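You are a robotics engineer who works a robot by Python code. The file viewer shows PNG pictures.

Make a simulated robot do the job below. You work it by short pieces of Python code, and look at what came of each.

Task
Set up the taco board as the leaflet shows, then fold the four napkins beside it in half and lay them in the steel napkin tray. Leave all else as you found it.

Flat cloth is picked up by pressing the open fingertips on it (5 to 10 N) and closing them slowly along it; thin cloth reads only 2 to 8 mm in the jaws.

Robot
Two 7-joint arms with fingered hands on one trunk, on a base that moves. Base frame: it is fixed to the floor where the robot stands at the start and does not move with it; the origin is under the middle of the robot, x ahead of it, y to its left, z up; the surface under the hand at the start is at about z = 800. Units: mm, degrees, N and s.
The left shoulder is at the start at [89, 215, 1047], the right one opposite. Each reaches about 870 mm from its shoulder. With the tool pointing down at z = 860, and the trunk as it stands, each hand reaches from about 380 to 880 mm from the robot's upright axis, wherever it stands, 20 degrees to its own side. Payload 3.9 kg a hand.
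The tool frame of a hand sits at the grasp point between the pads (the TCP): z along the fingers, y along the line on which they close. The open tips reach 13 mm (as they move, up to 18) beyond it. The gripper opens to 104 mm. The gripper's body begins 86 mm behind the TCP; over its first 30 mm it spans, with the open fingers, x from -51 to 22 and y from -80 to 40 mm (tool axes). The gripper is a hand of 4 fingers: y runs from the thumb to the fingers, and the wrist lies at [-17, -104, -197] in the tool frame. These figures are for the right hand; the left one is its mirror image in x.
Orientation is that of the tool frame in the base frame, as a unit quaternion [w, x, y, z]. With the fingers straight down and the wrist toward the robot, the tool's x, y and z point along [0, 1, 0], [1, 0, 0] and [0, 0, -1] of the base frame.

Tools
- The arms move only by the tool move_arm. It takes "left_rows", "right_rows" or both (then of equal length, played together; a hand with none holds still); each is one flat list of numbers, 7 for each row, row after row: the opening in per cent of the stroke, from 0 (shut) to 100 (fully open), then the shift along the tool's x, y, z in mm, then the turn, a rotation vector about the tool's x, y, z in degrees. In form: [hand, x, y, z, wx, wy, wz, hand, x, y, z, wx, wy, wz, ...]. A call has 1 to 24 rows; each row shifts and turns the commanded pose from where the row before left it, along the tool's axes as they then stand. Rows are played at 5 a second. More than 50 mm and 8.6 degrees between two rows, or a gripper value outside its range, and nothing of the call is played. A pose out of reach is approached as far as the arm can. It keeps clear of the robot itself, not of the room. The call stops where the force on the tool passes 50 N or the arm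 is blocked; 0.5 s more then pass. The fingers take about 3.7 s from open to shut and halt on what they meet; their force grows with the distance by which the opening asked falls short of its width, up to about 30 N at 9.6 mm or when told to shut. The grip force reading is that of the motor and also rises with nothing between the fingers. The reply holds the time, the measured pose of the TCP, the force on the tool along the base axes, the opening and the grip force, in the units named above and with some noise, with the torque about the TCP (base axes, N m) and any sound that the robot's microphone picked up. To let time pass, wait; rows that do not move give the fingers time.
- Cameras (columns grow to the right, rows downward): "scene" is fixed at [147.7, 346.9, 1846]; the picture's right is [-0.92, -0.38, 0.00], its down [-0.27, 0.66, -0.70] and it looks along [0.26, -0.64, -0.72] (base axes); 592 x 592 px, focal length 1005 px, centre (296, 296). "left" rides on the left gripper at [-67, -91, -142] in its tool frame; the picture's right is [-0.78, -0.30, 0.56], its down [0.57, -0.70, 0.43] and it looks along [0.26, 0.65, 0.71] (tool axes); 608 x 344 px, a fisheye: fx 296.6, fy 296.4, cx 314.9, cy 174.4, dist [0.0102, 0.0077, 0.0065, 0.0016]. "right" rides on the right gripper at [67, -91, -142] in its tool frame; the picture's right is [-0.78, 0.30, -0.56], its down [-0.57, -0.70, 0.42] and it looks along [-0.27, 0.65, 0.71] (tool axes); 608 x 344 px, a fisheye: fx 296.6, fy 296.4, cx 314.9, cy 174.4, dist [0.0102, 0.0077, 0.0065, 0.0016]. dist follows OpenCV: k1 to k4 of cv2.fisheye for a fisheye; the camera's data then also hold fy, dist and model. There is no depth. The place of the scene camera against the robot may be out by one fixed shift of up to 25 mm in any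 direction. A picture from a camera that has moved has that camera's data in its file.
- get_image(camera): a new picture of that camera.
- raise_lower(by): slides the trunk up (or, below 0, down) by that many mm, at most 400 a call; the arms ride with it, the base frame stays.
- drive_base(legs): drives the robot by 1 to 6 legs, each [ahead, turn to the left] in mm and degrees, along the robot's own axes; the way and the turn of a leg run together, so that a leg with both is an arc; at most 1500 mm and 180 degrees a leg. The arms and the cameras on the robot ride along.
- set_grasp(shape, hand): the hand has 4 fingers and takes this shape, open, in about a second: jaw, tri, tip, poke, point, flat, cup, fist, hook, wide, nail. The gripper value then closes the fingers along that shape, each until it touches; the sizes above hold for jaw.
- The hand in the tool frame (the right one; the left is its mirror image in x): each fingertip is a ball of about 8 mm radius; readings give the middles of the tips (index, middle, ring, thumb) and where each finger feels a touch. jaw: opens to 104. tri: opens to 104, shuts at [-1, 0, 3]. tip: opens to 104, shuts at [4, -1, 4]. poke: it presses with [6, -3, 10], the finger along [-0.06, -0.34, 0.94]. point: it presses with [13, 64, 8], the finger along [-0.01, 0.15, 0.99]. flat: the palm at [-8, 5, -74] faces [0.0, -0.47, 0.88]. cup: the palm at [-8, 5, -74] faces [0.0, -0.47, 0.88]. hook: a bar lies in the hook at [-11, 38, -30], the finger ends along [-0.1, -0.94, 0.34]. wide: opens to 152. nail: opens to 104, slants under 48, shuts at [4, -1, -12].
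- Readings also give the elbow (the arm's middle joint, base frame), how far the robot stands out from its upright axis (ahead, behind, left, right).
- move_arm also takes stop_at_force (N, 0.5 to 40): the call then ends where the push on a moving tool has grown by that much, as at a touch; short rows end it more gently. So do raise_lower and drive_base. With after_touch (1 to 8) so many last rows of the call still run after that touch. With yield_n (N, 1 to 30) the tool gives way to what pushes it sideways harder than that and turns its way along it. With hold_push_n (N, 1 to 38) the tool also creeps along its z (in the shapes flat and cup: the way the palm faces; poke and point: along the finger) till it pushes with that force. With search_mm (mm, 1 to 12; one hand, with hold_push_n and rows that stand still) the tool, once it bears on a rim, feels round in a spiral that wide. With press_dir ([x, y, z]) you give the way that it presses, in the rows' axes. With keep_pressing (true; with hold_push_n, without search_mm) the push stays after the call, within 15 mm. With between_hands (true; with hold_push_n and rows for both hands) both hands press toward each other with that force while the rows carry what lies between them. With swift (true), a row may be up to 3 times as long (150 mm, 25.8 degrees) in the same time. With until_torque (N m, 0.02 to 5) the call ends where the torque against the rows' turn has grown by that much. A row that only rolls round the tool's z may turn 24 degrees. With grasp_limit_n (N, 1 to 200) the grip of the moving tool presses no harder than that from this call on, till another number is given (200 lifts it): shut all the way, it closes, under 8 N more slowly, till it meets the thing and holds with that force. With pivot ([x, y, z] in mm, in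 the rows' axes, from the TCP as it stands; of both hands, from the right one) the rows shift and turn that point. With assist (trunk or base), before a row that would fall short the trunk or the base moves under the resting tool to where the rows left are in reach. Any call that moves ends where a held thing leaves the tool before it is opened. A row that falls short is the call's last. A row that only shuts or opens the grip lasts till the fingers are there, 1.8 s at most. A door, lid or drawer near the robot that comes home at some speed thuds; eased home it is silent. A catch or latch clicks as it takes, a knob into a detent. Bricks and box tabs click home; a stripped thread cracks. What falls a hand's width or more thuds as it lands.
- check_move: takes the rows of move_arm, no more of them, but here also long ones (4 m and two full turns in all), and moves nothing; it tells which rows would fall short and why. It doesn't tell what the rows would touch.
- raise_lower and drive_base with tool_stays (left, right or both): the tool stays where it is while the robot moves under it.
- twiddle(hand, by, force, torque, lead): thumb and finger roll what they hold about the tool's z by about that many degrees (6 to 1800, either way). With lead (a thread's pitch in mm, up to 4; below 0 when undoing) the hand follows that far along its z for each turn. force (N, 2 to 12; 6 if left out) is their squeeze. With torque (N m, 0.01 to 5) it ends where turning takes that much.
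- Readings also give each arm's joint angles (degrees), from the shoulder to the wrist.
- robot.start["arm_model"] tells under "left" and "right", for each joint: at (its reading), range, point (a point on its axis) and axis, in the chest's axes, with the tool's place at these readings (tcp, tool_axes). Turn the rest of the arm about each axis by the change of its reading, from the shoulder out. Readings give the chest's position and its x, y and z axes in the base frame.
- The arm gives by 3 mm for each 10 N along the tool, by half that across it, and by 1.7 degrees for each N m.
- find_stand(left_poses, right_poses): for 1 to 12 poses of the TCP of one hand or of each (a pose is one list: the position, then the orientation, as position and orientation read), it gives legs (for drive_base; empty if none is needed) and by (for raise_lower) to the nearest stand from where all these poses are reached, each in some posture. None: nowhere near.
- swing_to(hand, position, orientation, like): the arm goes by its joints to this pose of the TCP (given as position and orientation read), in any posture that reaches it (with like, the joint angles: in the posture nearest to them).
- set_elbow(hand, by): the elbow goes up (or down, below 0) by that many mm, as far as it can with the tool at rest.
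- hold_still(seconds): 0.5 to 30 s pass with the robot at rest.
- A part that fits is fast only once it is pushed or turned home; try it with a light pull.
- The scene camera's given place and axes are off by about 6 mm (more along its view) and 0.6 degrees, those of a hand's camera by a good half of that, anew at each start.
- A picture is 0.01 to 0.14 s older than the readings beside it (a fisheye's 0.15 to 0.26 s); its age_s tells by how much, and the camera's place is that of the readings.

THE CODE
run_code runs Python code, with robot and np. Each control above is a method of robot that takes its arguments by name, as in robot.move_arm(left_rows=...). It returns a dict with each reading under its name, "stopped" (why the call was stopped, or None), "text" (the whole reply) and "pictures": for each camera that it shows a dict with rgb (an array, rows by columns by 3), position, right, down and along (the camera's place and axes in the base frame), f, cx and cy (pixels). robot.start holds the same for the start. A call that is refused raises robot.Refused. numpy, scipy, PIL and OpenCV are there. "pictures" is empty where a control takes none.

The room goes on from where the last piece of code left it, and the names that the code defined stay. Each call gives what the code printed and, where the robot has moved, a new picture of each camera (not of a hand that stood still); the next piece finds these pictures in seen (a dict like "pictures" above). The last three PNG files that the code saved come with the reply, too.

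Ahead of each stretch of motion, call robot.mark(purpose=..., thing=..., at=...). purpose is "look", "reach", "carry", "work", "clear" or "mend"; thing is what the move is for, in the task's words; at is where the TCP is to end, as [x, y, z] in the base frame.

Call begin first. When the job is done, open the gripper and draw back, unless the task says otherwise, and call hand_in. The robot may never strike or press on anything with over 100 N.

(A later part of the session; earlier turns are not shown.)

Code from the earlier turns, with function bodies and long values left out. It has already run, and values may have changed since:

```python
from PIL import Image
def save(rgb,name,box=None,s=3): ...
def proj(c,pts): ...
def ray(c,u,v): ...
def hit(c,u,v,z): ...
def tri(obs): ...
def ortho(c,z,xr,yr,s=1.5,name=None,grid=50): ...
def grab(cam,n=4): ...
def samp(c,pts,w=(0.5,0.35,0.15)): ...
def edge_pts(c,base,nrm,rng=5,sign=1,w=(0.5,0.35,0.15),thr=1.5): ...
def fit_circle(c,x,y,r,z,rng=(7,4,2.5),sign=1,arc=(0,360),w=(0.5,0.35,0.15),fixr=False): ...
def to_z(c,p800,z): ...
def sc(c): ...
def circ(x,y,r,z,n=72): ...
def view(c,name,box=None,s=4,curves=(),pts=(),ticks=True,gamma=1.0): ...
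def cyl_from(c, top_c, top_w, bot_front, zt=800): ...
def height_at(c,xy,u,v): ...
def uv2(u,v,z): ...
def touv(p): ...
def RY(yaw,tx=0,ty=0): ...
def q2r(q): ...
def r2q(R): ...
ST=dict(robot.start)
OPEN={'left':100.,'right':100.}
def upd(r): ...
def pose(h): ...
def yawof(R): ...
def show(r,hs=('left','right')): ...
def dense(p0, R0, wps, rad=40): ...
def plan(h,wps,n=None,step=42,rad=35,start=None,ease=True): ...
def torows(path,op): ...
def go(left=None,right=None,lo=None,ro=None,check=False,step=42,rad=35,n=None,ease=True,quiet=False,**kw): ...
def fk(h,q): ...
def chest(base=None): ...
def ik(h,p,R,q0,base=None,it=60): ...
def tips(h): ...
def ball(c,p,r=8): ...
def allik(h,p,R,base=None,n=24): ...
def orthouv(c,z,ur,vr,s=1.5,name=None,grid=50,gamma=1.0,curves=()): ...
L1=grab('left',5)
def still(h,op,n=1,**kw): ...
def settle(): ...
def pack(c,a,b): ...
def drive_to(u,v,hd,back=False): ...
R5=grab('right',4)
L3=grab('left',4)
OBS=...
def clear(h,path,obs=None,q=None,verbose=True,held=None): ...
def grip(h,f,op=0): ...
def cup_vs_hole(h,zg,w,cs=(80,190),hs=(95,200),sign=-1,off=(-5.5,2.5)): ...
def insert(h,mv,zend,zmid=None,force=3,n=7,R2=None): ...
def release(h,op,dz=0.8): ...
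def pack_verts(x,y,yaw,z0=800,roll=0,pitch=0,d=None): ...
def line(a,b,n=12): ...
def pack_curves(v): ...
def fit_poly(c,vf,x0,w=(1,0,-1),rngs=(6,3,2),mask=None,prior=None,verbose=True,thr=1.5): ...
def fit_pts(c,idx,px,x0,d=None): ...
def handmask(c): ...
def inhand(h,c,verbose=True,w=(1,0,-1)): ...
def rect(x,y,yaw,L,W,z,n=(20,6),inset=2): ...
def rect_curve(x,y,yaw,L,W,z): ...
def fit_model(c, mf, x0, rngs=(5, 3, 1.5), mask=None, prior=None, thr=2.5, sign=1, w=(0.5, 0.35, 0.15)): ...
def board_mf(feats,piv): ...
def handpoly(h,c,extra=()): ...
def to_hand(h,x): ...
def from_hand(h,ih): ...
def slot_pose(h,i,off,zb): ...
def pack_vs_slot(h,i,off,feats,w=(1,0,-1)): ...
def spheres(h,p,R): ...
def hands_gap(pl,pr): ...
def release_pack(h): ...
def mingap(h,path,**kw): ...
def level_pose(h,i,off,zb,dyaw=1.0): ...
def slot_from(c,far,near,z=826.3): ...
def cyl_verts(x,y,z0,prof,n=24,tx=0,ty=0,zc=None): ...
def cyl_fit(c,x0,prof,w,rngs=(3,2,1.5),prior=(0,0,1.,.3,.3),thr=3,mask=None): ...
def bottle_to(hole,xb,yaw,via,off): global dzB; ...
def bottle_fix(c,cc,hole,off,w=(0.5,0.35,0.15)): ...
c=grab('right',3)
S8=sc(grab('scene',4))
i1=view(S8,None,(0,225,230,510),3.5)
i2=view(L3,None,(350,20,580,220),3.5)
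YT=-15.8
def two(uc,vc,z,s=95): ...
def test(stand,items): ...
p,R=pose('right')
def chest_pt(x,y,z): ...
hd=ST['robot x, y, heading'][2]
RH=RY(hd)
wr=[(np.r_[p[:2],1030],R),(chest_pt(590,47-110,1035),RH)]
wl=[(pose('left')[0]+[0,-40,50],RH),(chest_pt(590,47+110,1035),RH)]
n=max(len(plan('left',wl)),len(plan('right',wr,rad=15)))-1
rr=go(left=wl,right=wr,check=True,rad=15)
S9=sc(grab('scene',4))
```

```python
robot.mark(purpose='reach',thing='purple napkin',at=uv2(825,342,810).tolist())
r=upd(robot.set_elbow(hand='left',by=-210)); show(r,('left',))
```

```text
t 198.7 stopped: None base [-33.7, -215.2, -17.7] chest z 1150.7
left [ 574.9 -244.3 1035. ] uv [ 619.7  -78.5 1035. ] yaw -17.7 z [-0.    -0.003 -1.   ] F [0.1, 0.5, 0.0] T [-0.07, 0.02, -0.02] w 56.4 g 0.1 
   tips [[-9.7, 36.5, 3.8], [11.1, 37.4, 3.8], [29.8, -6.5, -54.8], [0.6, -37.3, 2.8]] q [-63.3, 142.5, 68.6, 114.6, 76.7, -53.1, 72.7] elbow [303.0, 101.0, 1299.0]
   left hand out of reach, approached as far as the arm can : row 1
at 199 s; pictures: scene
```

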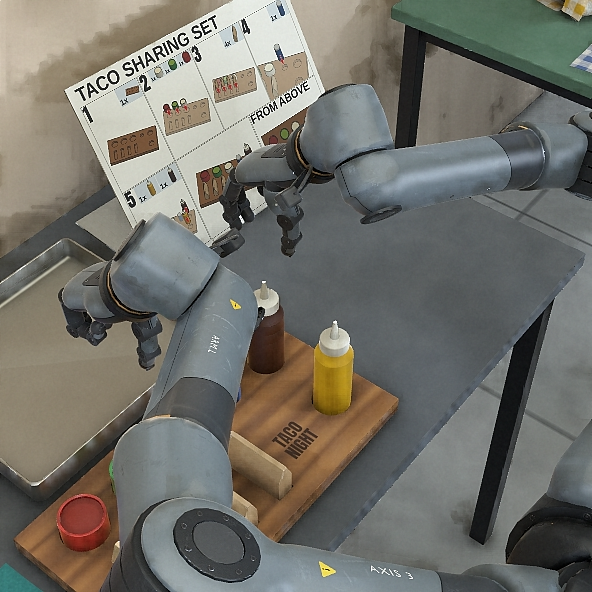

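```python
b=uv2(135,200,0); base=(b[0],b[1],YT,1150)
q0=np.array(ST['left_joint angles'])
for tgt in (uv2(825,347,960),uv2(760,380,1000)):
    qn,e,pts,m=ik('left',tgt,RY(YT),[45,60,-40,95,50,-65,40],base); print(qn.round(0),e,m)
    cp,cR=chest(base)
    for t in np.linspace(0,1,9):
        tt,M,pts,_=fk('left',q0+(qn-q0)*t); print('  ',round(t,2),touv(cR@tt+cp).round(0),(cR@M)[:,2].round(2),'wrist',touv(cR@pts[5]+cp).round(0),'elbow',touv(cR@pts[3]+cp).round(0))
```

```text
[ 59.  49. -52.  96.  46. -75.  55.] 2.72751712986744e-13 39.818119192414144
   0.0 [ 724.  361. 1034.] [-0. -0. -1.] wrist [ 620.  378. 1231.] elbow [ 361.  608. 1298.]
   0.12 [ 749.  509. 1104.] [ 0.16  0.06 -0.99] wrist [ 618.  482. 1282.] elbow [ 304.  642. 1308.]
   0.25 [ 734.  636. 1141.] [ 0.23  0.08 -0.97] wrist [ 595.  581. 1307.] elbow [ 256.  673. 1287.]
   0.38 [ 710.  722. 1128.] [ 0.23  0.04 -0.97] wrist [ 575.  658. 1294.] elbow [ 229.  698. 1241.]
   0.5 [ 706.  750. 1076.] [ 0.19 -0.05 -0.98] wrist [ 578.  697. 1250.] elbow [ 232.  711. 1183.]
   0.62 [ 732.  714. 1012.] [ 0.11 -0.14 -0.98] wrist [ 610.  686. 1197.] elbow [ 265.  708. 1128.]
   0.75 [775. 621. 965.] [ 0.02 -0.18 -0.98] wrist [ 661.  620. 1157.] elbow [ 322.  685. 1089.]
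   0.88 [812. 490. 949.] [-0.04 -0.14 -0.99] wrist [ 707.  506. 1145.] elbow [ 390.  642. 1075.]
   1.0 [825. 347. 960.] [-0. -0. -1.] wrist [ 720.  364. 1156.] elbow [ 454.  582. 1089.]
[ 56.  64. -48. 114.  53. -79.  59.] 2.9025210267165737e-13 29.962589843819387
   0.0 [ 724.  361. 1034.] [-0. -0. -1.] wrist [ 620.  378. 1231.] elbow [ 361.  608. 1298.]
   0.12 [ 739.  483. 1090.] [ 0.13  0.08 -0.99] wrist [ 613.  460. 1272.] elbow [ 310.  636. 1311.]
   0.25 [ 727.  586. 1124.] [ 0.19  0.1  -0.98] wrist [ 595.  536. 1296.] elbow [ 266.  664. 1299.]
   0.38 [ 707.  655. 1123.] [ 0.19  0.08 -0.98] wrist [ 577.  596. 1295.] elbow [ 237.  688. 1265.]
   0.5 [ 698.  680. 1094.] [ 0.16  0.01 -0.99] wrist [ 572.  630. 1270.] elbow [ 232.  704. 1220.]
   0.62 [ 709.  658. 1052.] [ 0.1  -0.06 -0.99] wrist [ 588.  626. 1236.] elbow [ 252.  710. 1172.]
   0.75 [ 733.  591. 1017.] [ 0.04 -0.11 -0.99] wrist [ 618.  583. 1208.] elbow [ 294.  701. 1134.]
   0.88 [ 755.  492. 1000.] [-0.01 -0.09 -1.  ] wrist [ 646.  502. 1195.] elbow [ 351.  677. 1114.]
   1.0 [ 760.  380. 1000.] [-0. -0. -1.] wrist [ 656.  397. 1196.] elbow [ 411.  637. 1118.]
at 199 s; pictures: none, as the robot has not moved
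```

```python
legs=drive_to(135,200,YT); print(legs)
r=upd(robot.drive_base(legs=legs)); r=settle(); show(r); print(touv(ST['robot x, y, heading'][:2]))
L4=grab('left',4); R6=grab('right',4); S9=sc(grab('scene',4))
i1=orthouv(L4,802,(620,1020),(-50,450),1.7); i2=orthouv(R6,802,(620,1020),(60,560),1.7)
Image.fromarray(np.hstack([i1,i2])).save('a.png'); view(S9,'b.png',(30,260,420,592),3.5)
```

```text
[[0, 77.24738211700526], [430.23765834964433, 0], [0, -75.34738211700527]]
t 208.6 stopped: None base [175.7, 154.2, -14.7] chest z 1150.6
left [ 788.7  161.9 1035.7] uv [ 714.8  370.5 1035.7] yaw -14.7 z [-0.    -0.003 -1.   ] F [0.0, 0.3, -0.1] T [-0.04, 0.0, -0.01] w 56.4 g 0.2 
   tips [[-9.7, 36.5, 3.8], [11.1, 37.4, 3.8], [29.8, -6.5, -54.8], [0.6, -37.3, 2.8]] q [-62.9, 142.5, 68.3, 114.6, 76.9, -52.9, 72.6] elbow [498.9, 492.1, 1300.1]
right [ 733.9  -52.2 1034.9] uv [ 720.4  149.6 1034.9] yaw -14.7 z [-0.001  0.002 -1.   ] F [-0.4, -0.1, -0.6] T [0.01, -0.1, 0.01] w 57.4 g 0.0 
   tips [[9.9, 37.1, 5.0], [-11.0, 35.4, 4.3], [-30.3, -7.3, -54.0], [0.3, -37.5, 3.0]] q [63.4, 46.3, -48.7, 115.1, 47.2, -95.3, 68.9] elbow [407.0, -282.0, 1101.9]
   left_mean force : [-0.05, 0.27, -0.2]
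   right_mean force : [-0.49, 0.02, -0.65]
[127.1 196.2   0. ]
at 209 s; pictures: scene, right, left, a.png, b.png
```

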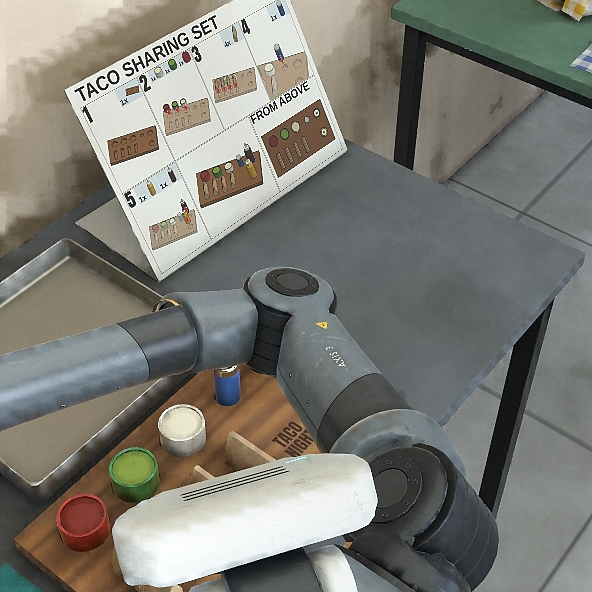

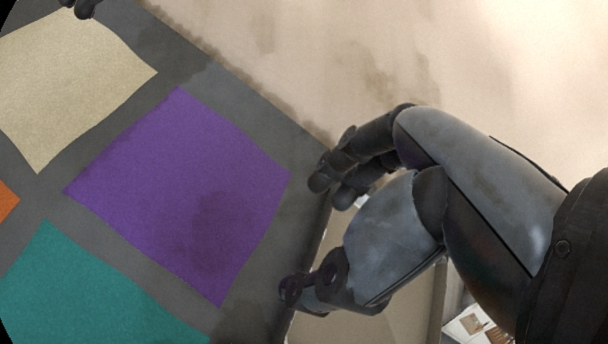

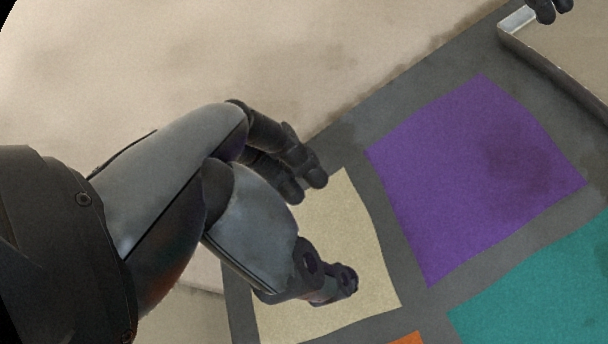

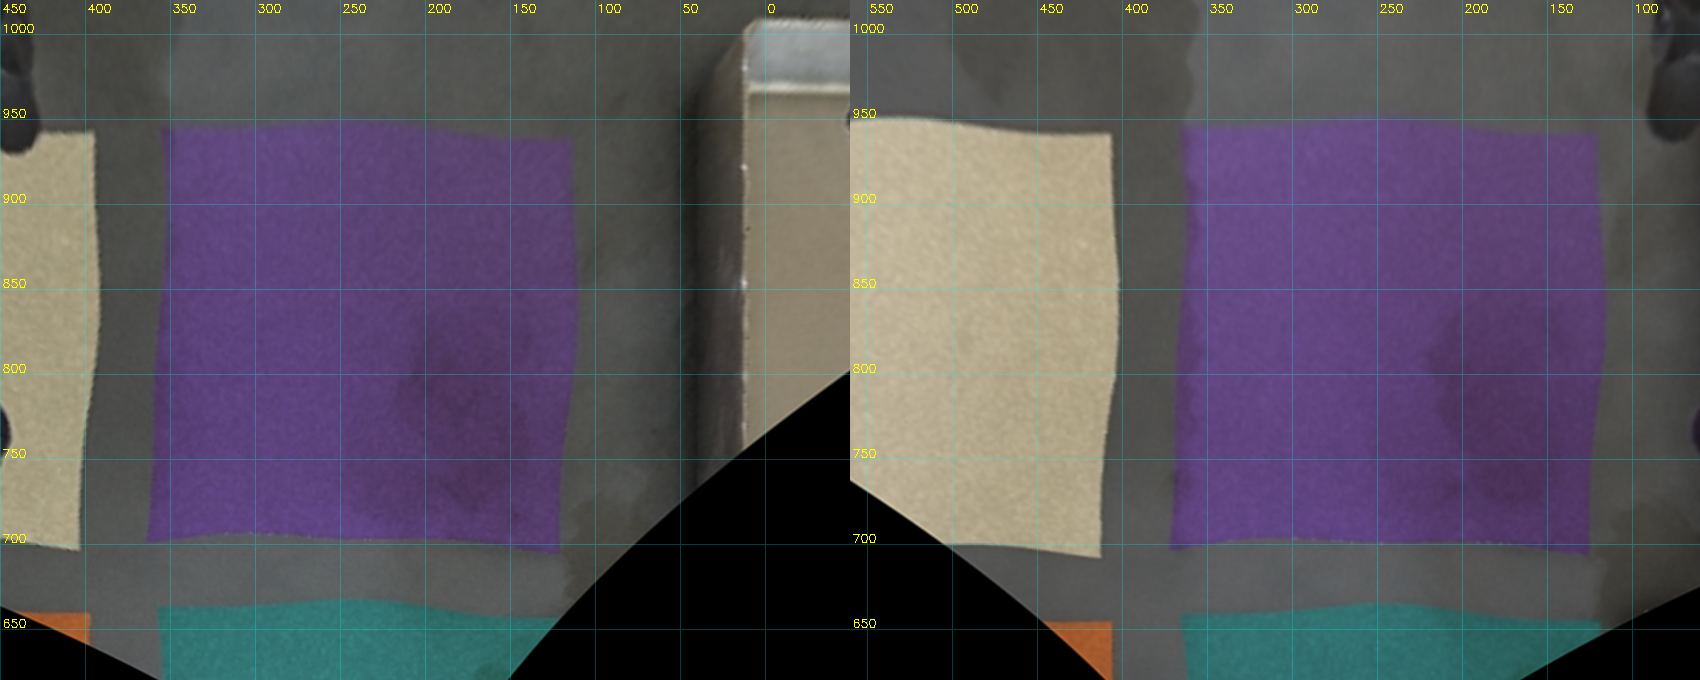

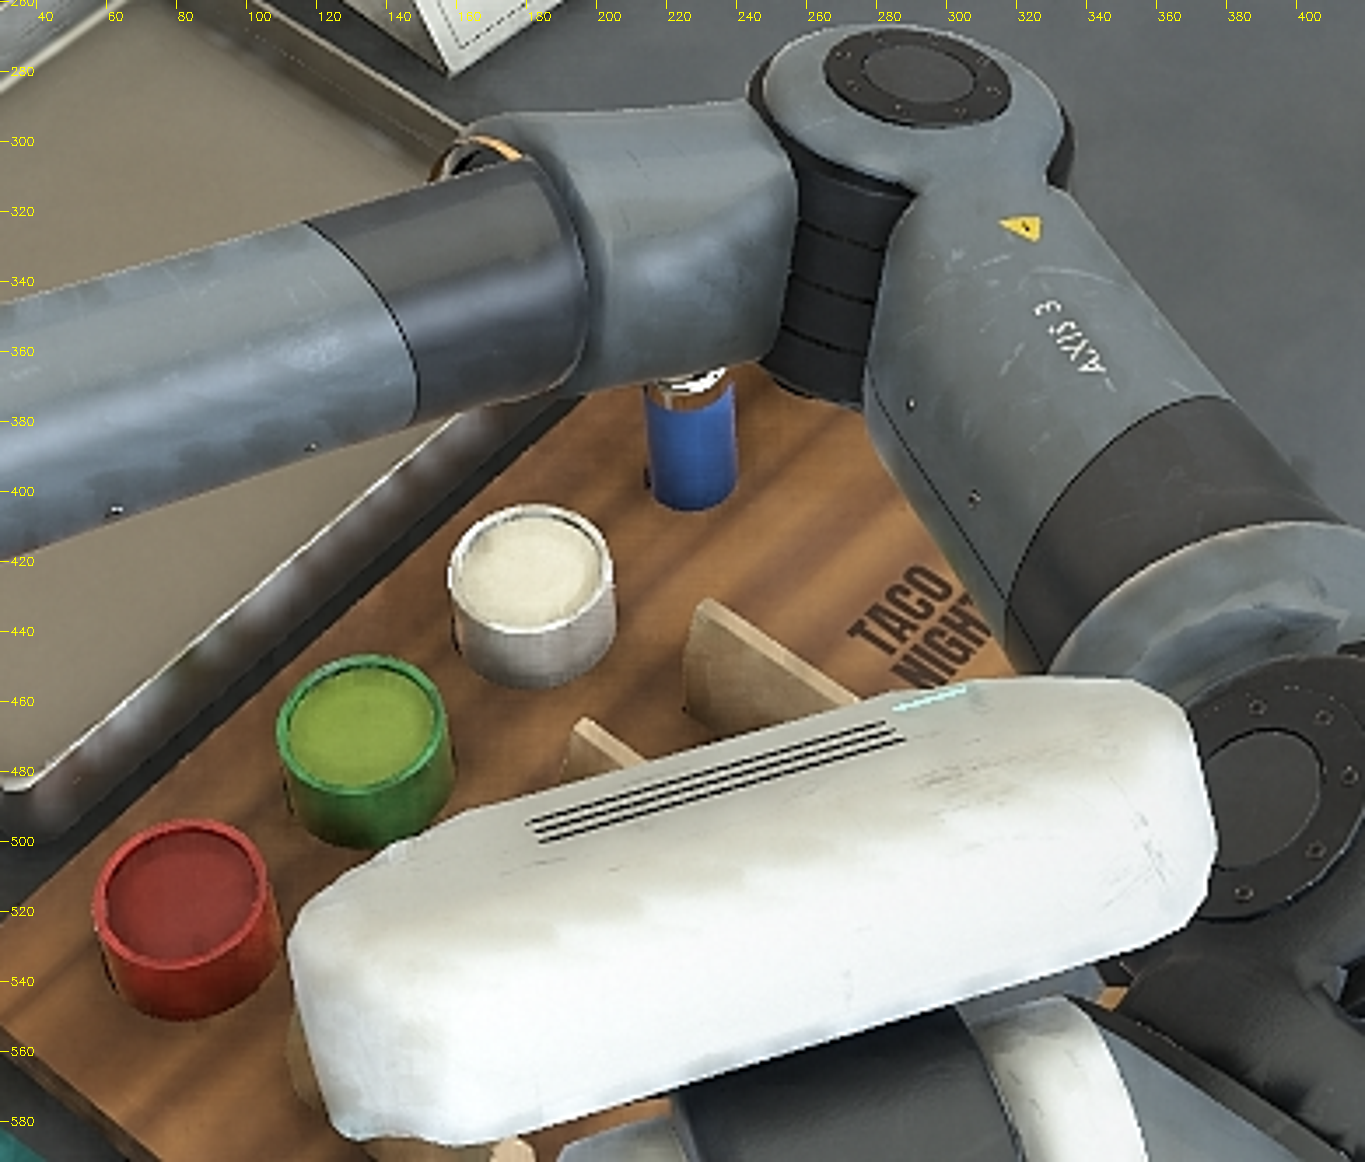

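```python
RT=RY(YT)
tl=uv2(823,343,900); tr=uv2(823,147,900)
qn,e,pts,m=ik('left',tl,RT,[55,50,-50,95,46,-70,50]); print(qn.round(0),e,m)
robot.mark(purpose='reach',thing='purple napkin',at=uv2(823,343,810).tolist())
r=upd(robot.swing_to(hand='left',position=tl.tolist(),orientation=r2q(RT),like=[float(x) for x in qn])); show(r,('left',))
r=go(right=[(tr,RT)],ro=55,quiet=True); r=settle(); show(r)
L5=grab('left',4); R7=grab('right',4)
i1=orthouv(L5,802,(650,1000),(80,420),2.3); i2=orthouv(R7,802,(650,1000),(80,420),2.3)
Image.fromarray(np.hstack([i1,i2])).save('a.png')
```

```text
[ 57.  45. -57.  91.  41. -69.  56.] 1.7557751816934155e-13 46.111670733408545
t 212.8 stopped: None base [175.7, 154.2, -14.7] chest z 1150.5
left [885.6 106.6 899.6] uv [823.1 343.7 899.6] yaw -15.6 z [ 0.001 -0.004 -1.   ] F [-0.1, 0.1, -0.2] T [-0.02, -0.01, 0.01] w 56.4 g 0.0 
   tips [[-9.7, 36.5, 3.8], [11.1, 37.4, 3.8], [29.8, -6.5, -54.8], [0.6, -37.3, 2.8]] q [55.4, 44.2, -54.4, 91.0, 39.9, -69.8, 55.4] elbow [578.0, 429.1, 1059.0]
t 215.0 stopped: None base [175.7, 154.2, -14.7] chest z 1150.4
left [885.8 106.5 899.4] uv [823.3 343.7 899.4] yaw -15.6 z [ 0.001 -0.004 -1.   ] F [0.0, 0.4, 0.0] T [-0.04, 0.02, -0.01] w 56.4 g 0.0 
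   tips [[-9.7, 36.5, 3.8], [11.1, 37.4, 3.8], [29.8, -6.5, -54.8], [0.6, -37.3, 2.8]] q [55.4, 44.1, -54.4, 91.0, 39.9, -69.8, 55.4] elbow [578.0, 429.1, 1059.0]
right [831.9 -82.6 899.7] uv [823.  147.  899.7] yaw -15.6 z [ 0.002 -0.003 -1.   ] F [-0.3, 0.3, -0.5] T [-0.03, -0.08, -0.01] w 57.4 g 0.0 
   tips [[9.9, 37.1, 5.0], [-11.0, 35.4, 4.3], [-30.3, -7.3, -54.0], [0.3, -37.5, 3.0]] q [60.6, 36.6, -59.7, 87.8, 36.9, -73.5, 63.4] elbow [424.1, -245.0, 1062.0]
   left_mean force : [-0.07, 0.45, 0.04]
   right_mean force : [-0.32, 0.18, -0.3]
at 215 s; pictures: scene, right, left, a.png
```

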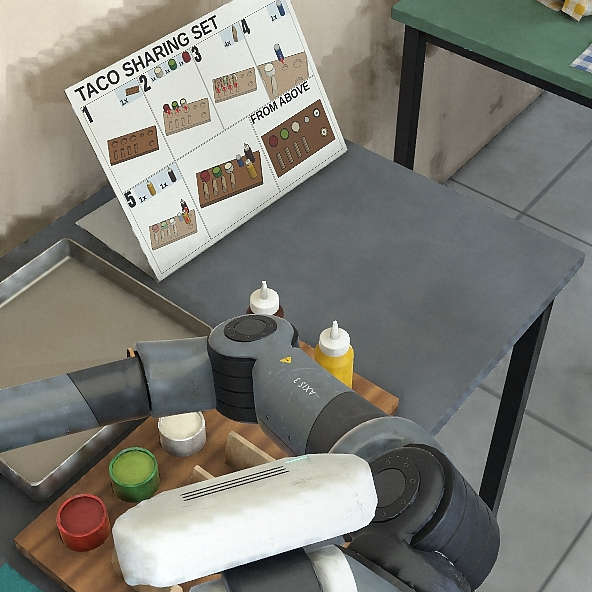

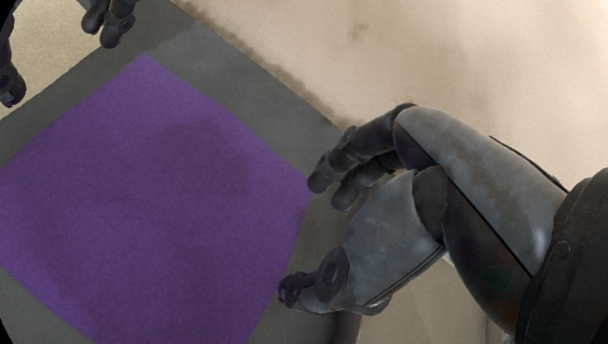

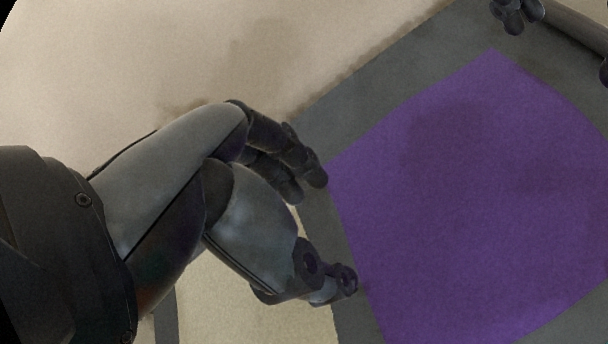

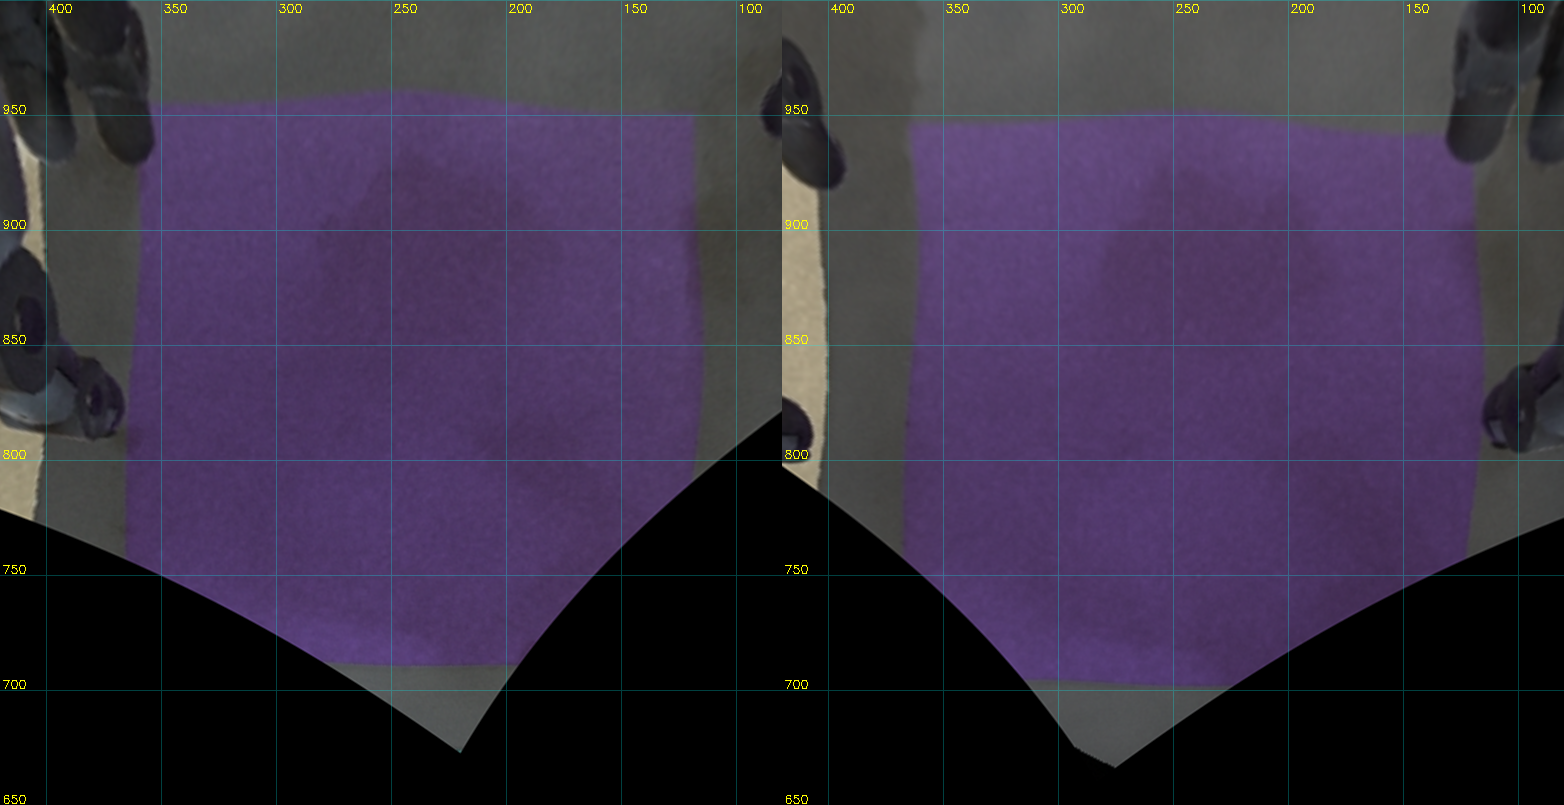

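```python
tl=uv2(832,341,818); tr=uv2(820.3,145,820)
r=go(left=[(tl+[0,0,30],RT),(tl,RT)],right=[(tr+[0,0,30],RT),(tr,RT)],lo=43,ro=43,rad=12,n=5,quiet=True,grasp_limit_n=20)
r=still(('left','right'),43,6,hold_push_n=6); show(r)
```

```text
t 218.2 stopped: None base [175.7, 154.2, -14.7] chest z 1150.5
left [892.6 101.  812.3] uv [831.4 340.2 812.3] yaw -16.3 z [ 0.006 -0.001 -1.   ] F [0.0, -0.1, 7.1] T [-0.02, 0.07, 0.02] w 44.7 g 0.1 
   tips [[-10.3, 29.7, 3.6], [11.0, 29.9, 3.4], [29.8, -6.5, -54.8], [-0.3, -31.2, 3.2]] q [50.9, 38.1, -58.4, 81.0, 33.2, -60.1, 55.6] elbow [566.8, 410.0, 1025.0]
right [828.2 -83.5 807.4] uv [819.6 145.2 807.4] yaw -16.0 z [-0.001  0.004 -1.   ] F [-0.5, -0.2, 3.5] T [0.02, 0.02, -0.01] w 44.9 g 0.0 
   tips [[9.7, 30.3, 3.9], [-10.8, 30.5, 3.5], [-30.3, -7.3, -54.0], [-0.1, -31.8, 1.9]] q [54.0, 32.4, -63.6, 80.6, 29.6, -64.6, 65.7] elbow [413.2, -231.1, 1023.1]
   left_mean force : [-0.2, -0.02, 3.13]
   right_mean force : [-0.55, 0.08, 0.71]
   left joints allow a turn about the tool's z of : [80.0, -30.0]
   right joints allow a turn about the tool's z of : [40.0, -90.0]
at 218 s; pictures: scene, right, left
```

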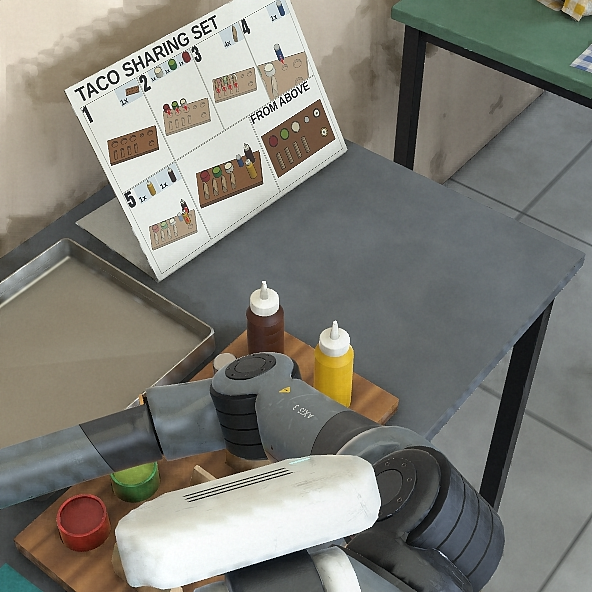

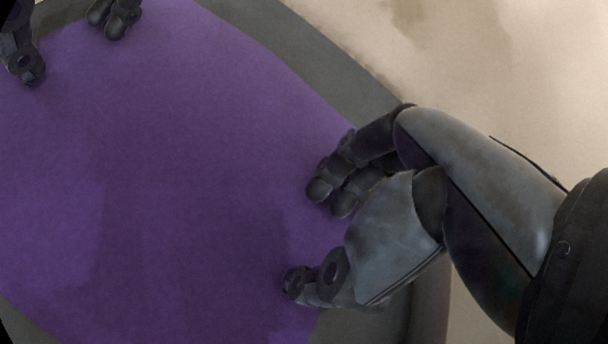

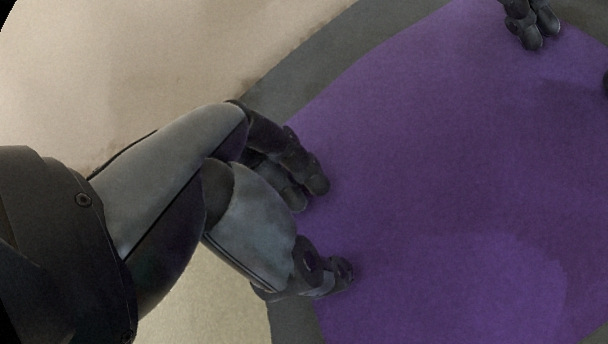

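```python
robot.mark(purpose='work',thing='purple napkin',at=uv2(825,243,810).tolist())
r=still(('left','right'),43,3,hold_push_n=7); show(r)
def pinch(hs=('left','right'),f=7,start=43):
    ops=list(np.arange(start-6,8,-6.))+[0,0]
    rows=[]
    for o in ops: rows+=[float(o),0,0,0,0,0,0]
    r=upd(robot.move_arm(**{h+'_rows':rows for h in hs},hold_push_n=f,grasp_limit_n=20))
    for h in hs: OPEN[h]=0.
    return r
r=pinch(); show(r); r=settle()
Lg=grab('left',2); Rg=grab('right',2)
Image.fromarray(np.hstack([view(Rg,None,(150,100,400,344),3.5,gamma=0.6),view(Lg,None,(230,100,480,344),3.5,gamma=0.6)])).save('a.png')
```

```text
t 219.3 stopped: None base [175.7, 154.2, -14.7] chest z 1150.4
left [892.7 100.8 812.3] uv [831.5 340.1 812.3] yaw -16.1 z [ 0.003 -0.    -1.   ] F [-0.1, 0.5, 5.8] T [-0.12, -0.14, 0.01] w 45.1 g 0.1 
   tips [[-9.1, 30.1, 4.1], [11.0, 29.9, 3.4], [29.8, -6.5, -54.8], [-0.3, -31.2, 3.2]] q [51.1, 37.9, -58.5, 80.7, 33.3, -60.2, 55.6] elbow [568.0, 409.1, 1025.0]
right [827.9 -83.6 808. ] uv [819.4 145.  808. ] yaw -15.8 z [-0.002  0.003 -1.   ] F [-1.2, -0.6, 7.0] T [0.07, 0.13, 0.02] w 44.9 g 0.1 
   tips [[9.7, 30.3, 3.9], [-11.6, 30.6, 4.8], [-30.3, -7.3, -54.0], [-0.2, -30.9, 2.9]] q [54.1, 32.4, -63.5, 80.5, 29.9, -64.6, 65.5] elbow [413.2, -231.1, 1023.1]
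   left_mean force : [0.43, -0.11, 6.06]
   right_mean force : [-0.9, -0.28, 6.53]
   left joints allow a turn about the tool's z of : [80.0, -30.0]
   right joints allow a turn about the tool's z of : [40.0, -90.0]
t 220.6 stopped: stopped in row 1 (left hand): the held thing left the tool; the commanded pose is now the measured one base [175.8, 154.2, -14.7] chest z 1150.4
left [894.6  99.7 812.4] uv [833.7 339.5 812.4] yaw -16.1 z [ 0.006 -0.001 -1.   ] F [-0.5, 0.3, 3.0] T [-0.04, -0.04, -0.03] w 38.6 g 0.1 
   tips [[-9.1, 30.1, 4.1], [11.5, 26.4, 4.4], [29.8, -6.5, -54.8], [-0.4, -27.3, 2.9]] q [51.1, 37.9, -58.3, 80.8, 33.1, -60.1, 55.6] elbow [568.0, 409.1, 1025.0]
right [828.6 -83.  806.6] uv [819.9 145.7 806.6] yaw -15.8 z [-0.005  0.006 -1.   ] F [-0.4, 0.4, 0.2] T [-0.06, -0.08, -0.03] w 27.9 g 11.2 
   tips [[7.3, 18.3, 2.9], [-11.6, 18.9, 2.1], [-30.0, -6.6, -58.7], [1.0, -12.2, -0.1]] q [54.1, 32.4, -63.4, 80.7, 30.0, -64.8, 65.5] elbow [413.2, -231.1, 1023.1]
   left joints allow a turn about the tool's z of : [80.0, -30.0]
   right joints allow a turn about the tool's z of : [40.0, -90.0]
   stopped in row 1 (left hand) : the held thing left the tool; the commanded pose is now the measured one
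at 221 s; pictures: scene, right, left, a.png
```

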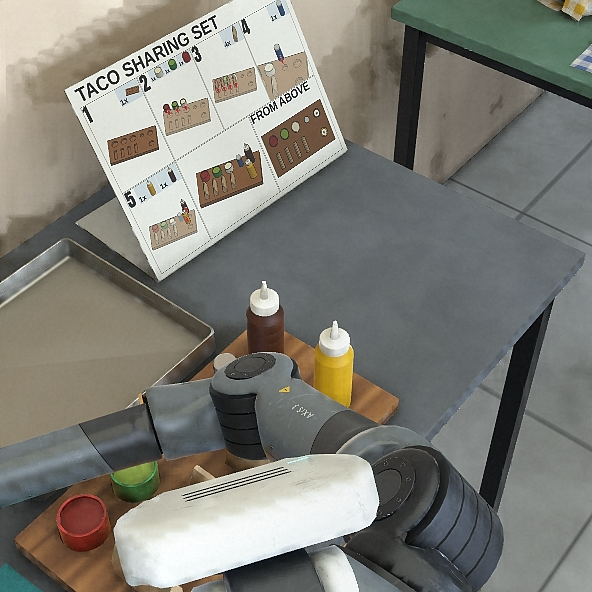

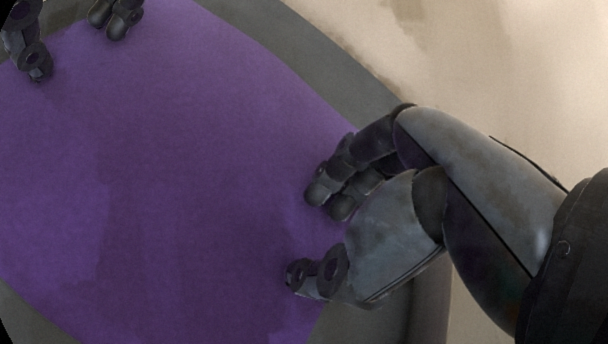

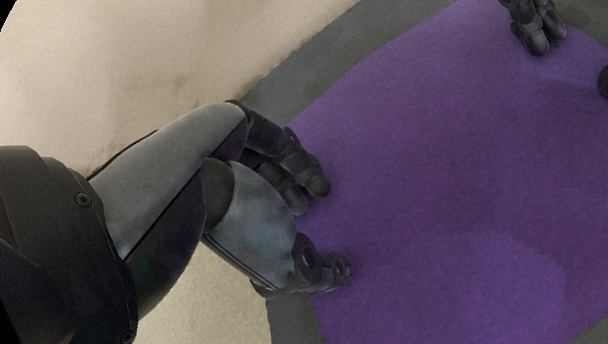

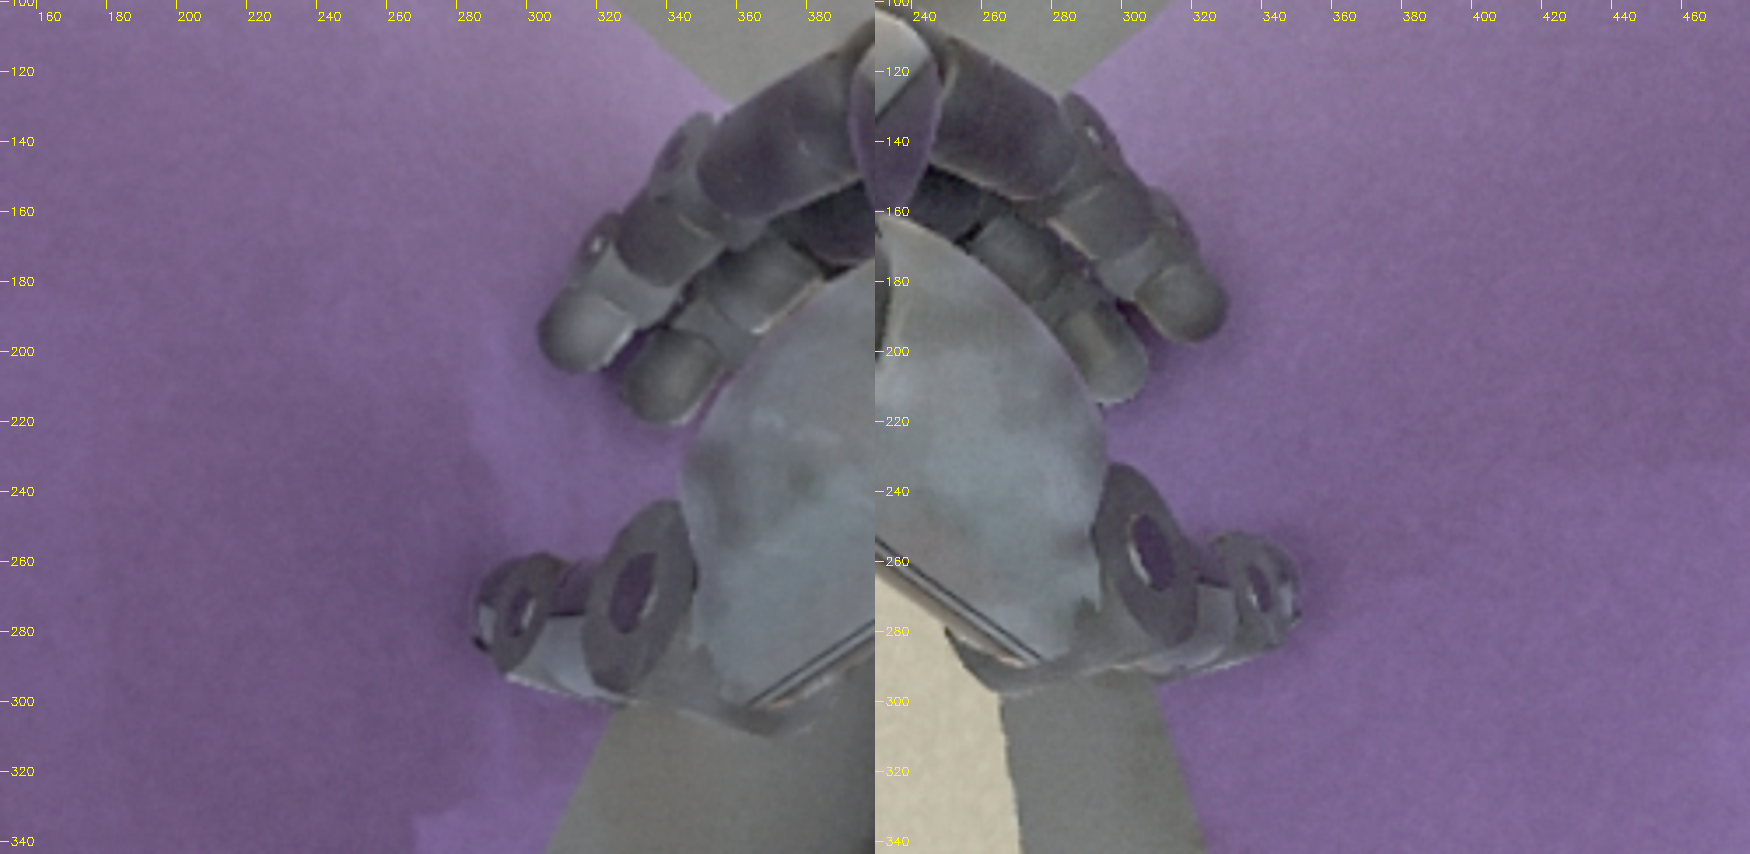

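```python
show(r); print(r['text'])
```

```text
t 221.4 stopped: None base [175.8, 154.2, -14.7] chest z 1150.5
left [894.2 100.  812.9] uv [833.2 339.7 812.9] yaw -16.3 z [ 0.006 -0.001 -1.   ] F [1.1, -0.4, 3.9] T [-0.03, 0.0, -0.02] w 38.4 g 0.1 
   tips [[-9.0, 26.8, 3.7], [10.6, 28.0, 4.2], [29.8, -6.5, -54.8], [0.0, -27.7, 3.2]] q [51.0, 38.0, -58.3, 80.8, 33.2, -60.1, 55.5] elbow [568.0, 409.1, 1025.0]
right [828.2 -83.2 807.3] uv [819.6 145.4 807.3] yaw -15.9 z [-0.005  0.006 -1.   ] F [-0.1, 0.2, 1.6] T [-0.02, -0.05, -0.02] w 40.3 g 0.0 
   tips [[9.0, 27.4, 4.1], [-11.2, 27.1, 4.7], [-29.5, -6.0, -54.3], [0.3, -28.8, 2.0]] q [54.0, 32.4, -63.4, 80.7, 29.9, -64.8, 65.6] elbow [413.0, -231.8, 1023.0]
   left_mean force : [1.07, -0.27, 3.41]
   left_touch : [None, None, None, [-4.4, -31.8, 13.3]]
   right_mean force : [-0.32, 0.25, 1.3]
time_s: 221.4
left_position: [894.2, 100.0, 812.9]
left_orientation: [0.002, 0.8, 0.6, 0.002]
left_contact_force: [1.1, -0.4, 3.9]
left_mean force: [1.07, -0.27, 3.41]
left_wrist_torque: [-0.03, 0.0, -0.02]
left_grip_width: 38.4
left_grasp_force: 0.1
left_shape: tri
left_fingertips: [[-9.0, 26.8, 3.7], [10.6, 28.0, 4.2], [29.8, -6.5, -54.8], [0.0, -27.7, 3.2]]
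left_touch: [-, -, -, [-4.4, -31.8, 13.3]]
left_joint angles: [51.0, 38.0, -58.3, 80.8, 33.2, -60.1, 55.5]
left_elbow: [568.0, 409.1, 1025.0]
right_position: [828.2, -83.2, 807.3]
right_orientation: [-0.004, 0.798, 0.602, 0.0]
right_contact_force: [-0.1, 0.2, 1.6]
right_mean force: [-0.32, 0.25, 1.3]
right_wrist_torque: [-0.02, -0.05, -0.02]
right_grip_width: 40.3
right_grasp_force: 0.0
right_shape: tri
right_fingertips: [[9.0, 27.4, 4.1], [-11.2, 27.1, 4.7], [-29.5, -6.0, -54.3], [0.3, -28.8, 2.0]]
right_joint angles: [54.0, 32.4, -63.4, 80.7, 29.9, -64.8, 65.6]
right_elbow: [413.0, -231.8, 1023.0]
trunk travel left (down, up): [-603.0, 337.0]
robot x, y, heading: [175.8, 154.2, -14.7]
stands out: [770.0, 240.0, 420.0, 390.0]
chest position: [177.2, 155.7, 1150.5]
chest axes: [[0.9674, -0.2533, 0.0004], [0.2533, 0.9674, 0.0001], [-0.0004, 0.0, 1.0]]
at 221 s; pictures: none, as the robot has not moved
```

```python
rows=[37,0,0,0,0,0,0]*3+[0,0,0,0,0,0,0]*3
r=upd(robot.move_arm(left_rows=rows,right_rows=rows,hold_push_n=7,grasp_limit_n=200)); OPEN['left']=OPEN['right']=0.; show(r)
r=settle(); show(r)
def both(name,gamma=0.6):
    Lg=grab('left',2); Rg=grab('right',2)
    Image.fromarray(np.hstack([view(Lg,None,(200,0,608,344),2.3,gamma=gamma),view(Rg,None,(0,0,408,344),2.3,gamma=gamma)])).save(name); return Lg,Rg
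Lg,Rg=both('a.png')
```

```text
t 224.7 stopped: stopped in row 4 (left hand): the held thing left the tool; the commanded pose is now the measured one base [175.6, 154.2, -14.6] chest z 1150.3
left [894.4  99.7 812.7] uv [833.5 339.5 812.7] yaw -16.1 z [ 0.011 -0.004 -1.   ] F [-2.1, 1.0, 3.0] T [-0.06, 0.0, -0.02] w 0.0 g 0.0 
   tips [[-6.8, 6.3, 3.5], [10.9, -1.7, 2.5], [29.8, -6.5, -54.8], [-0.3, -5.0, 2.8]] q [50.9, 37.8, -58.3, 80.8, 32.7, -59.8, 55.7] elbow [567.0, 408.8, 1024.1]
right [828.5 -81.8 807.3] uv [819.5 146.9 807.3] yaw -15.9 z [-0.004  0.005 -1.   ] F [-0.5, -0.1, -0.7] T [0.01, -0.12, 0.01] w 2.5 g 30.2 
   tips [[7.3, 6.0, 2.0], [-10.9, -11.3, -2.3], [-29.4, -6.7, -58.8], [0.9, -3.1, -2.2]] q [54.1, 32.2, -63.3, 80.5, 29.9, -64.8, 65.5] elbow [413.9, -231.0, 1023.1]
   left_mean force : [0.37, -0.44, 6.26]
   right_mean force : [0.34, 0.35, 6.22]
   left joints allow a turn about the tool's z of : [80.0, -30.0]
   right joints allow a turn about the tool's z of : [40.0, -90.0]
   stopped in row 4 (left hand) : the held thing left the tool; the commanded pose is now the measured one
t 225.4 stopped: None base [175.7, 154.2, -14.7] chest z 1150.4
left [894.6  99.6 813. ] uv [833.7 339.4 813. ] yaw -16.3 z [ 0.011 -0.004 -1.   ] F [-1.5, 1.0, 3.9] T [-0.08, -0.01, -0.04] w 0.0 g 29.6 
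   tips [[-7.5, 5.4, 5.4], [10.3, -4.2, 2.8], [30.4, -6.8, -57.1], [-0.1, -0.1, 2.2]] q [50.9, 37.8, -58.2, 80.7, 32.7, -59.8, 55.7] elbow [567.0, 408.8, 1024.1]
right [828.7 -82.  807.5] uv [819.7 146.7 807.5] yaw -15.9 z [-0.004  0.005 -1.   ] F [-0.6, 0.0, -0.6] T [0.01, -0.14, 0.01] w 0.3 g 30.1 
   tips [[6.6, 4.9, 3.8], [-10.7, -7.7, -2.5], [-29.7, -4.8, -65.1], [1.2, -3.9, -0.7]] q [54.1, 32.2, -63.3, 80.5, 29.9, -64.8, 65.5] elbow [413.9, -231.0, 1023.1]
   left_mean force : [-2.11, 1.47, 4.09]
   right_mean force : [-0.48, 0.02, -0.47]
at 227 s; pictures: scene, right, left, a.png
```

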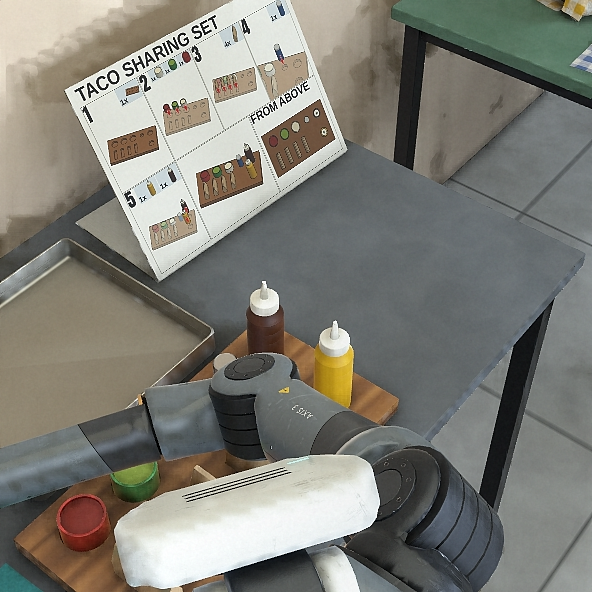

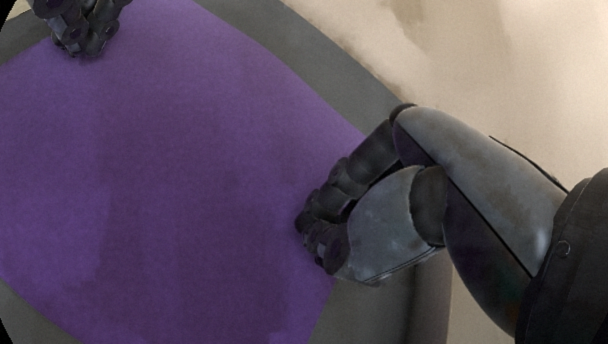

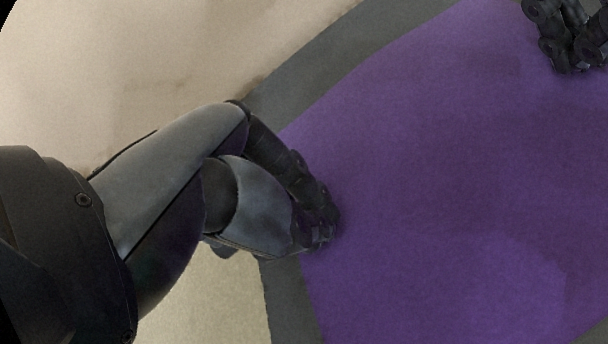

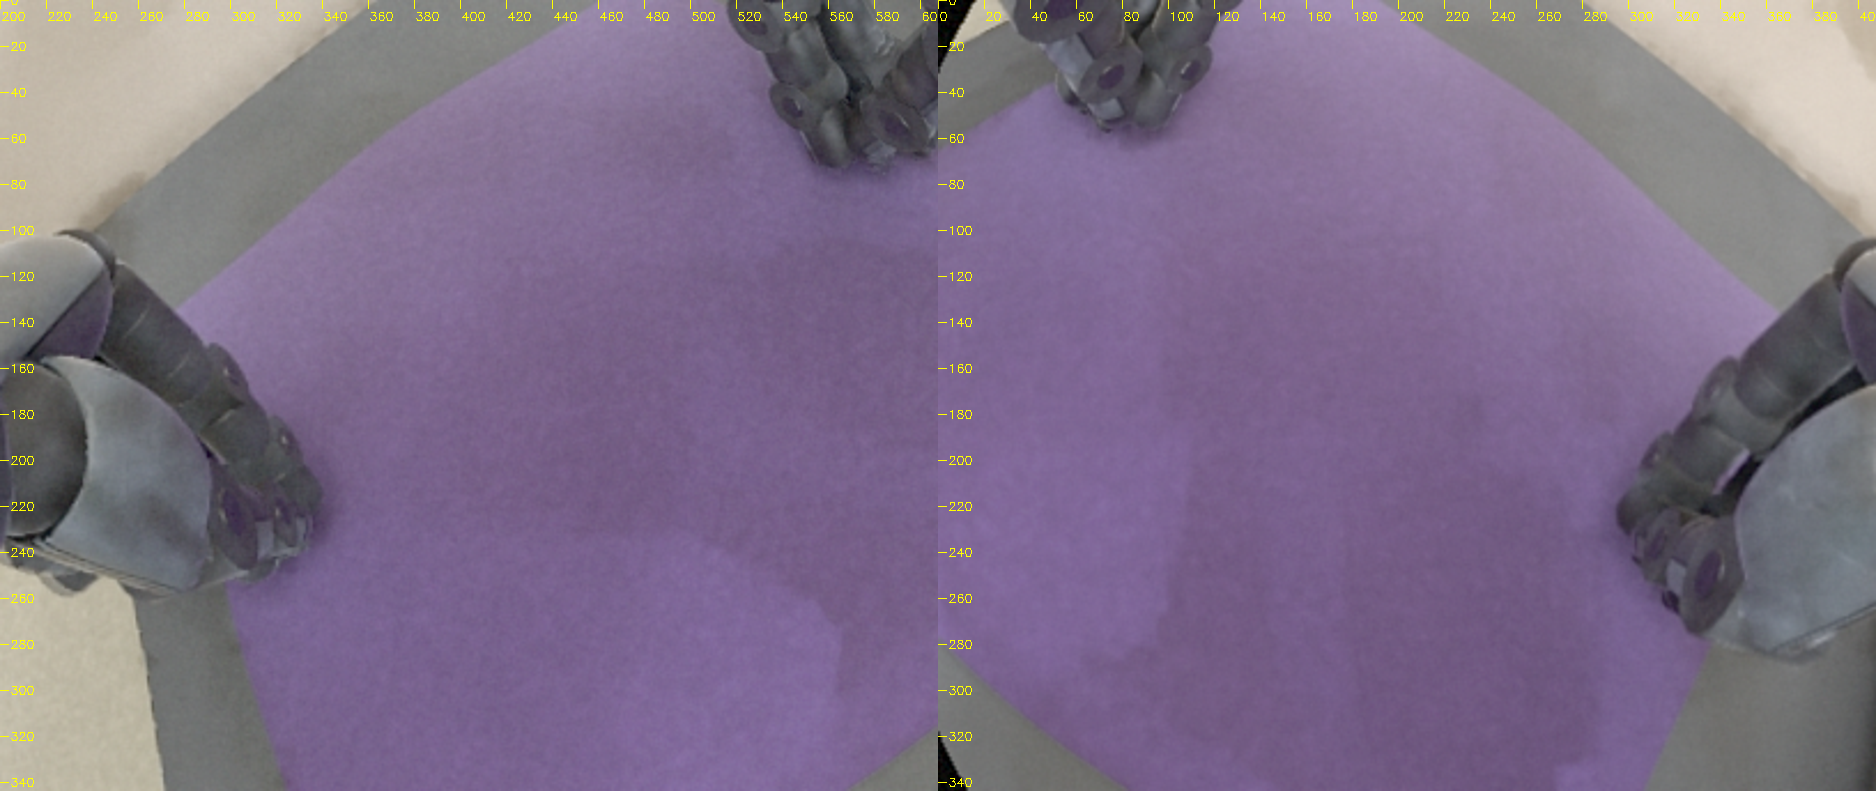

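```python
r=go(left=[(pose('left')[0]+[0,0,25],RT)],right=[(pose('right')[0]+[0,0,25],RT)],n=4); r=settle(); show(r)
Lg,Rg=both('a.png')
```

```text
t 230.6 stopped: None base [175.7, 154.2, -14.7] chest z 1150.4
left [895.  100.  836.2] uv [834.  339.9 836.2] yaw -15.6 z [ 0.003 -0.    -1.   ] F [-0.4, 0.2, 0.1] T [-0.01, -0.04, 0.0] w 0.0 g 3.3 
   tips [[-6.3, 7.5, 4.3], [10.6, -0.2, 2.5], [29.9, -6.3, -58.1], [-1.6, -3.2, 1.3]] q [52.2, 38.8, -56.8, 82.8, 34.7, -63.3, 55.2] elbow [570.9, 411.1, 1032.0]
right [829.6 -82.9 832. ] uv [820.8 146.1 832. ] yaw -15.8 z [ 0.001 -0.004 -1.   ] F [-0.5, 0.2, -0.5] T [-0.03, -0.1, -0.02] w 0.6 g 2.8 
   tips [[7.2, 6.0, 6.2], [-11.3, -6.4, -1.2], [-30.1, -3.5, -65.7], [1.5, -5.0, -1.2]] q [55.2, 33.3, -61.9, 83.0, 30.8, -67.7, 64.8] elbow [415.1, -235.0, 1031.0]
   left joints allow a turn about the tool's z of : [80.0, -30.0]
   right joints allow a turn about the tool's z of : [40.0, -90.0]
t 231.1 stopped: None base [175.7, 154.2, -14.7] chest z 1150.4
left [895.2 100.1 835.9] uv [834.1 340.1 835.9] yaw -15.6 z [ 0.003 -0.    -1.   ] F [-0.1, 0.2, -0.1] T [-0.02, 0.0, -0.01] w 0.0 g 3.0 
   tips [[-6.3, 7.5, 4.3], [11.4, -0.4, 2.2], [29.7, -6.1, -58.8], [-1.0, -3.9, 0.8]] q [52.2, 38.8, -56.8, 82.8, 34.6, -63.3, 55.2] elbow [570.9, 411.1, 1032.0]
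right [829.6 -82.7 831.7] uv [820.8 146.3 831.7] yaw -15.8 z [-0.    -0.003 -1.   ] F [-0.3, 0.3, -0.4] T [-0.04, -0.07, -0.02] w 2.7 g 0.1 
   tips [[6.7, 1.6, 4.3], [-10.6, 1.1, 3.8], [-29.5, -5.9, -60.1], [0.3, -8.9, 0.7]] q [55.2, 33.3, -61.9, 83.0, 30.8, -67.6, 64.8] elbow [415.8, -235.0, 1031.0]
   left_mean force : [-0.13, 0.18, 0.09]
   right_mean force : [-0.44, 0.25, -0.48]
at 231 s; pictures: scene, right, left, a.png
```

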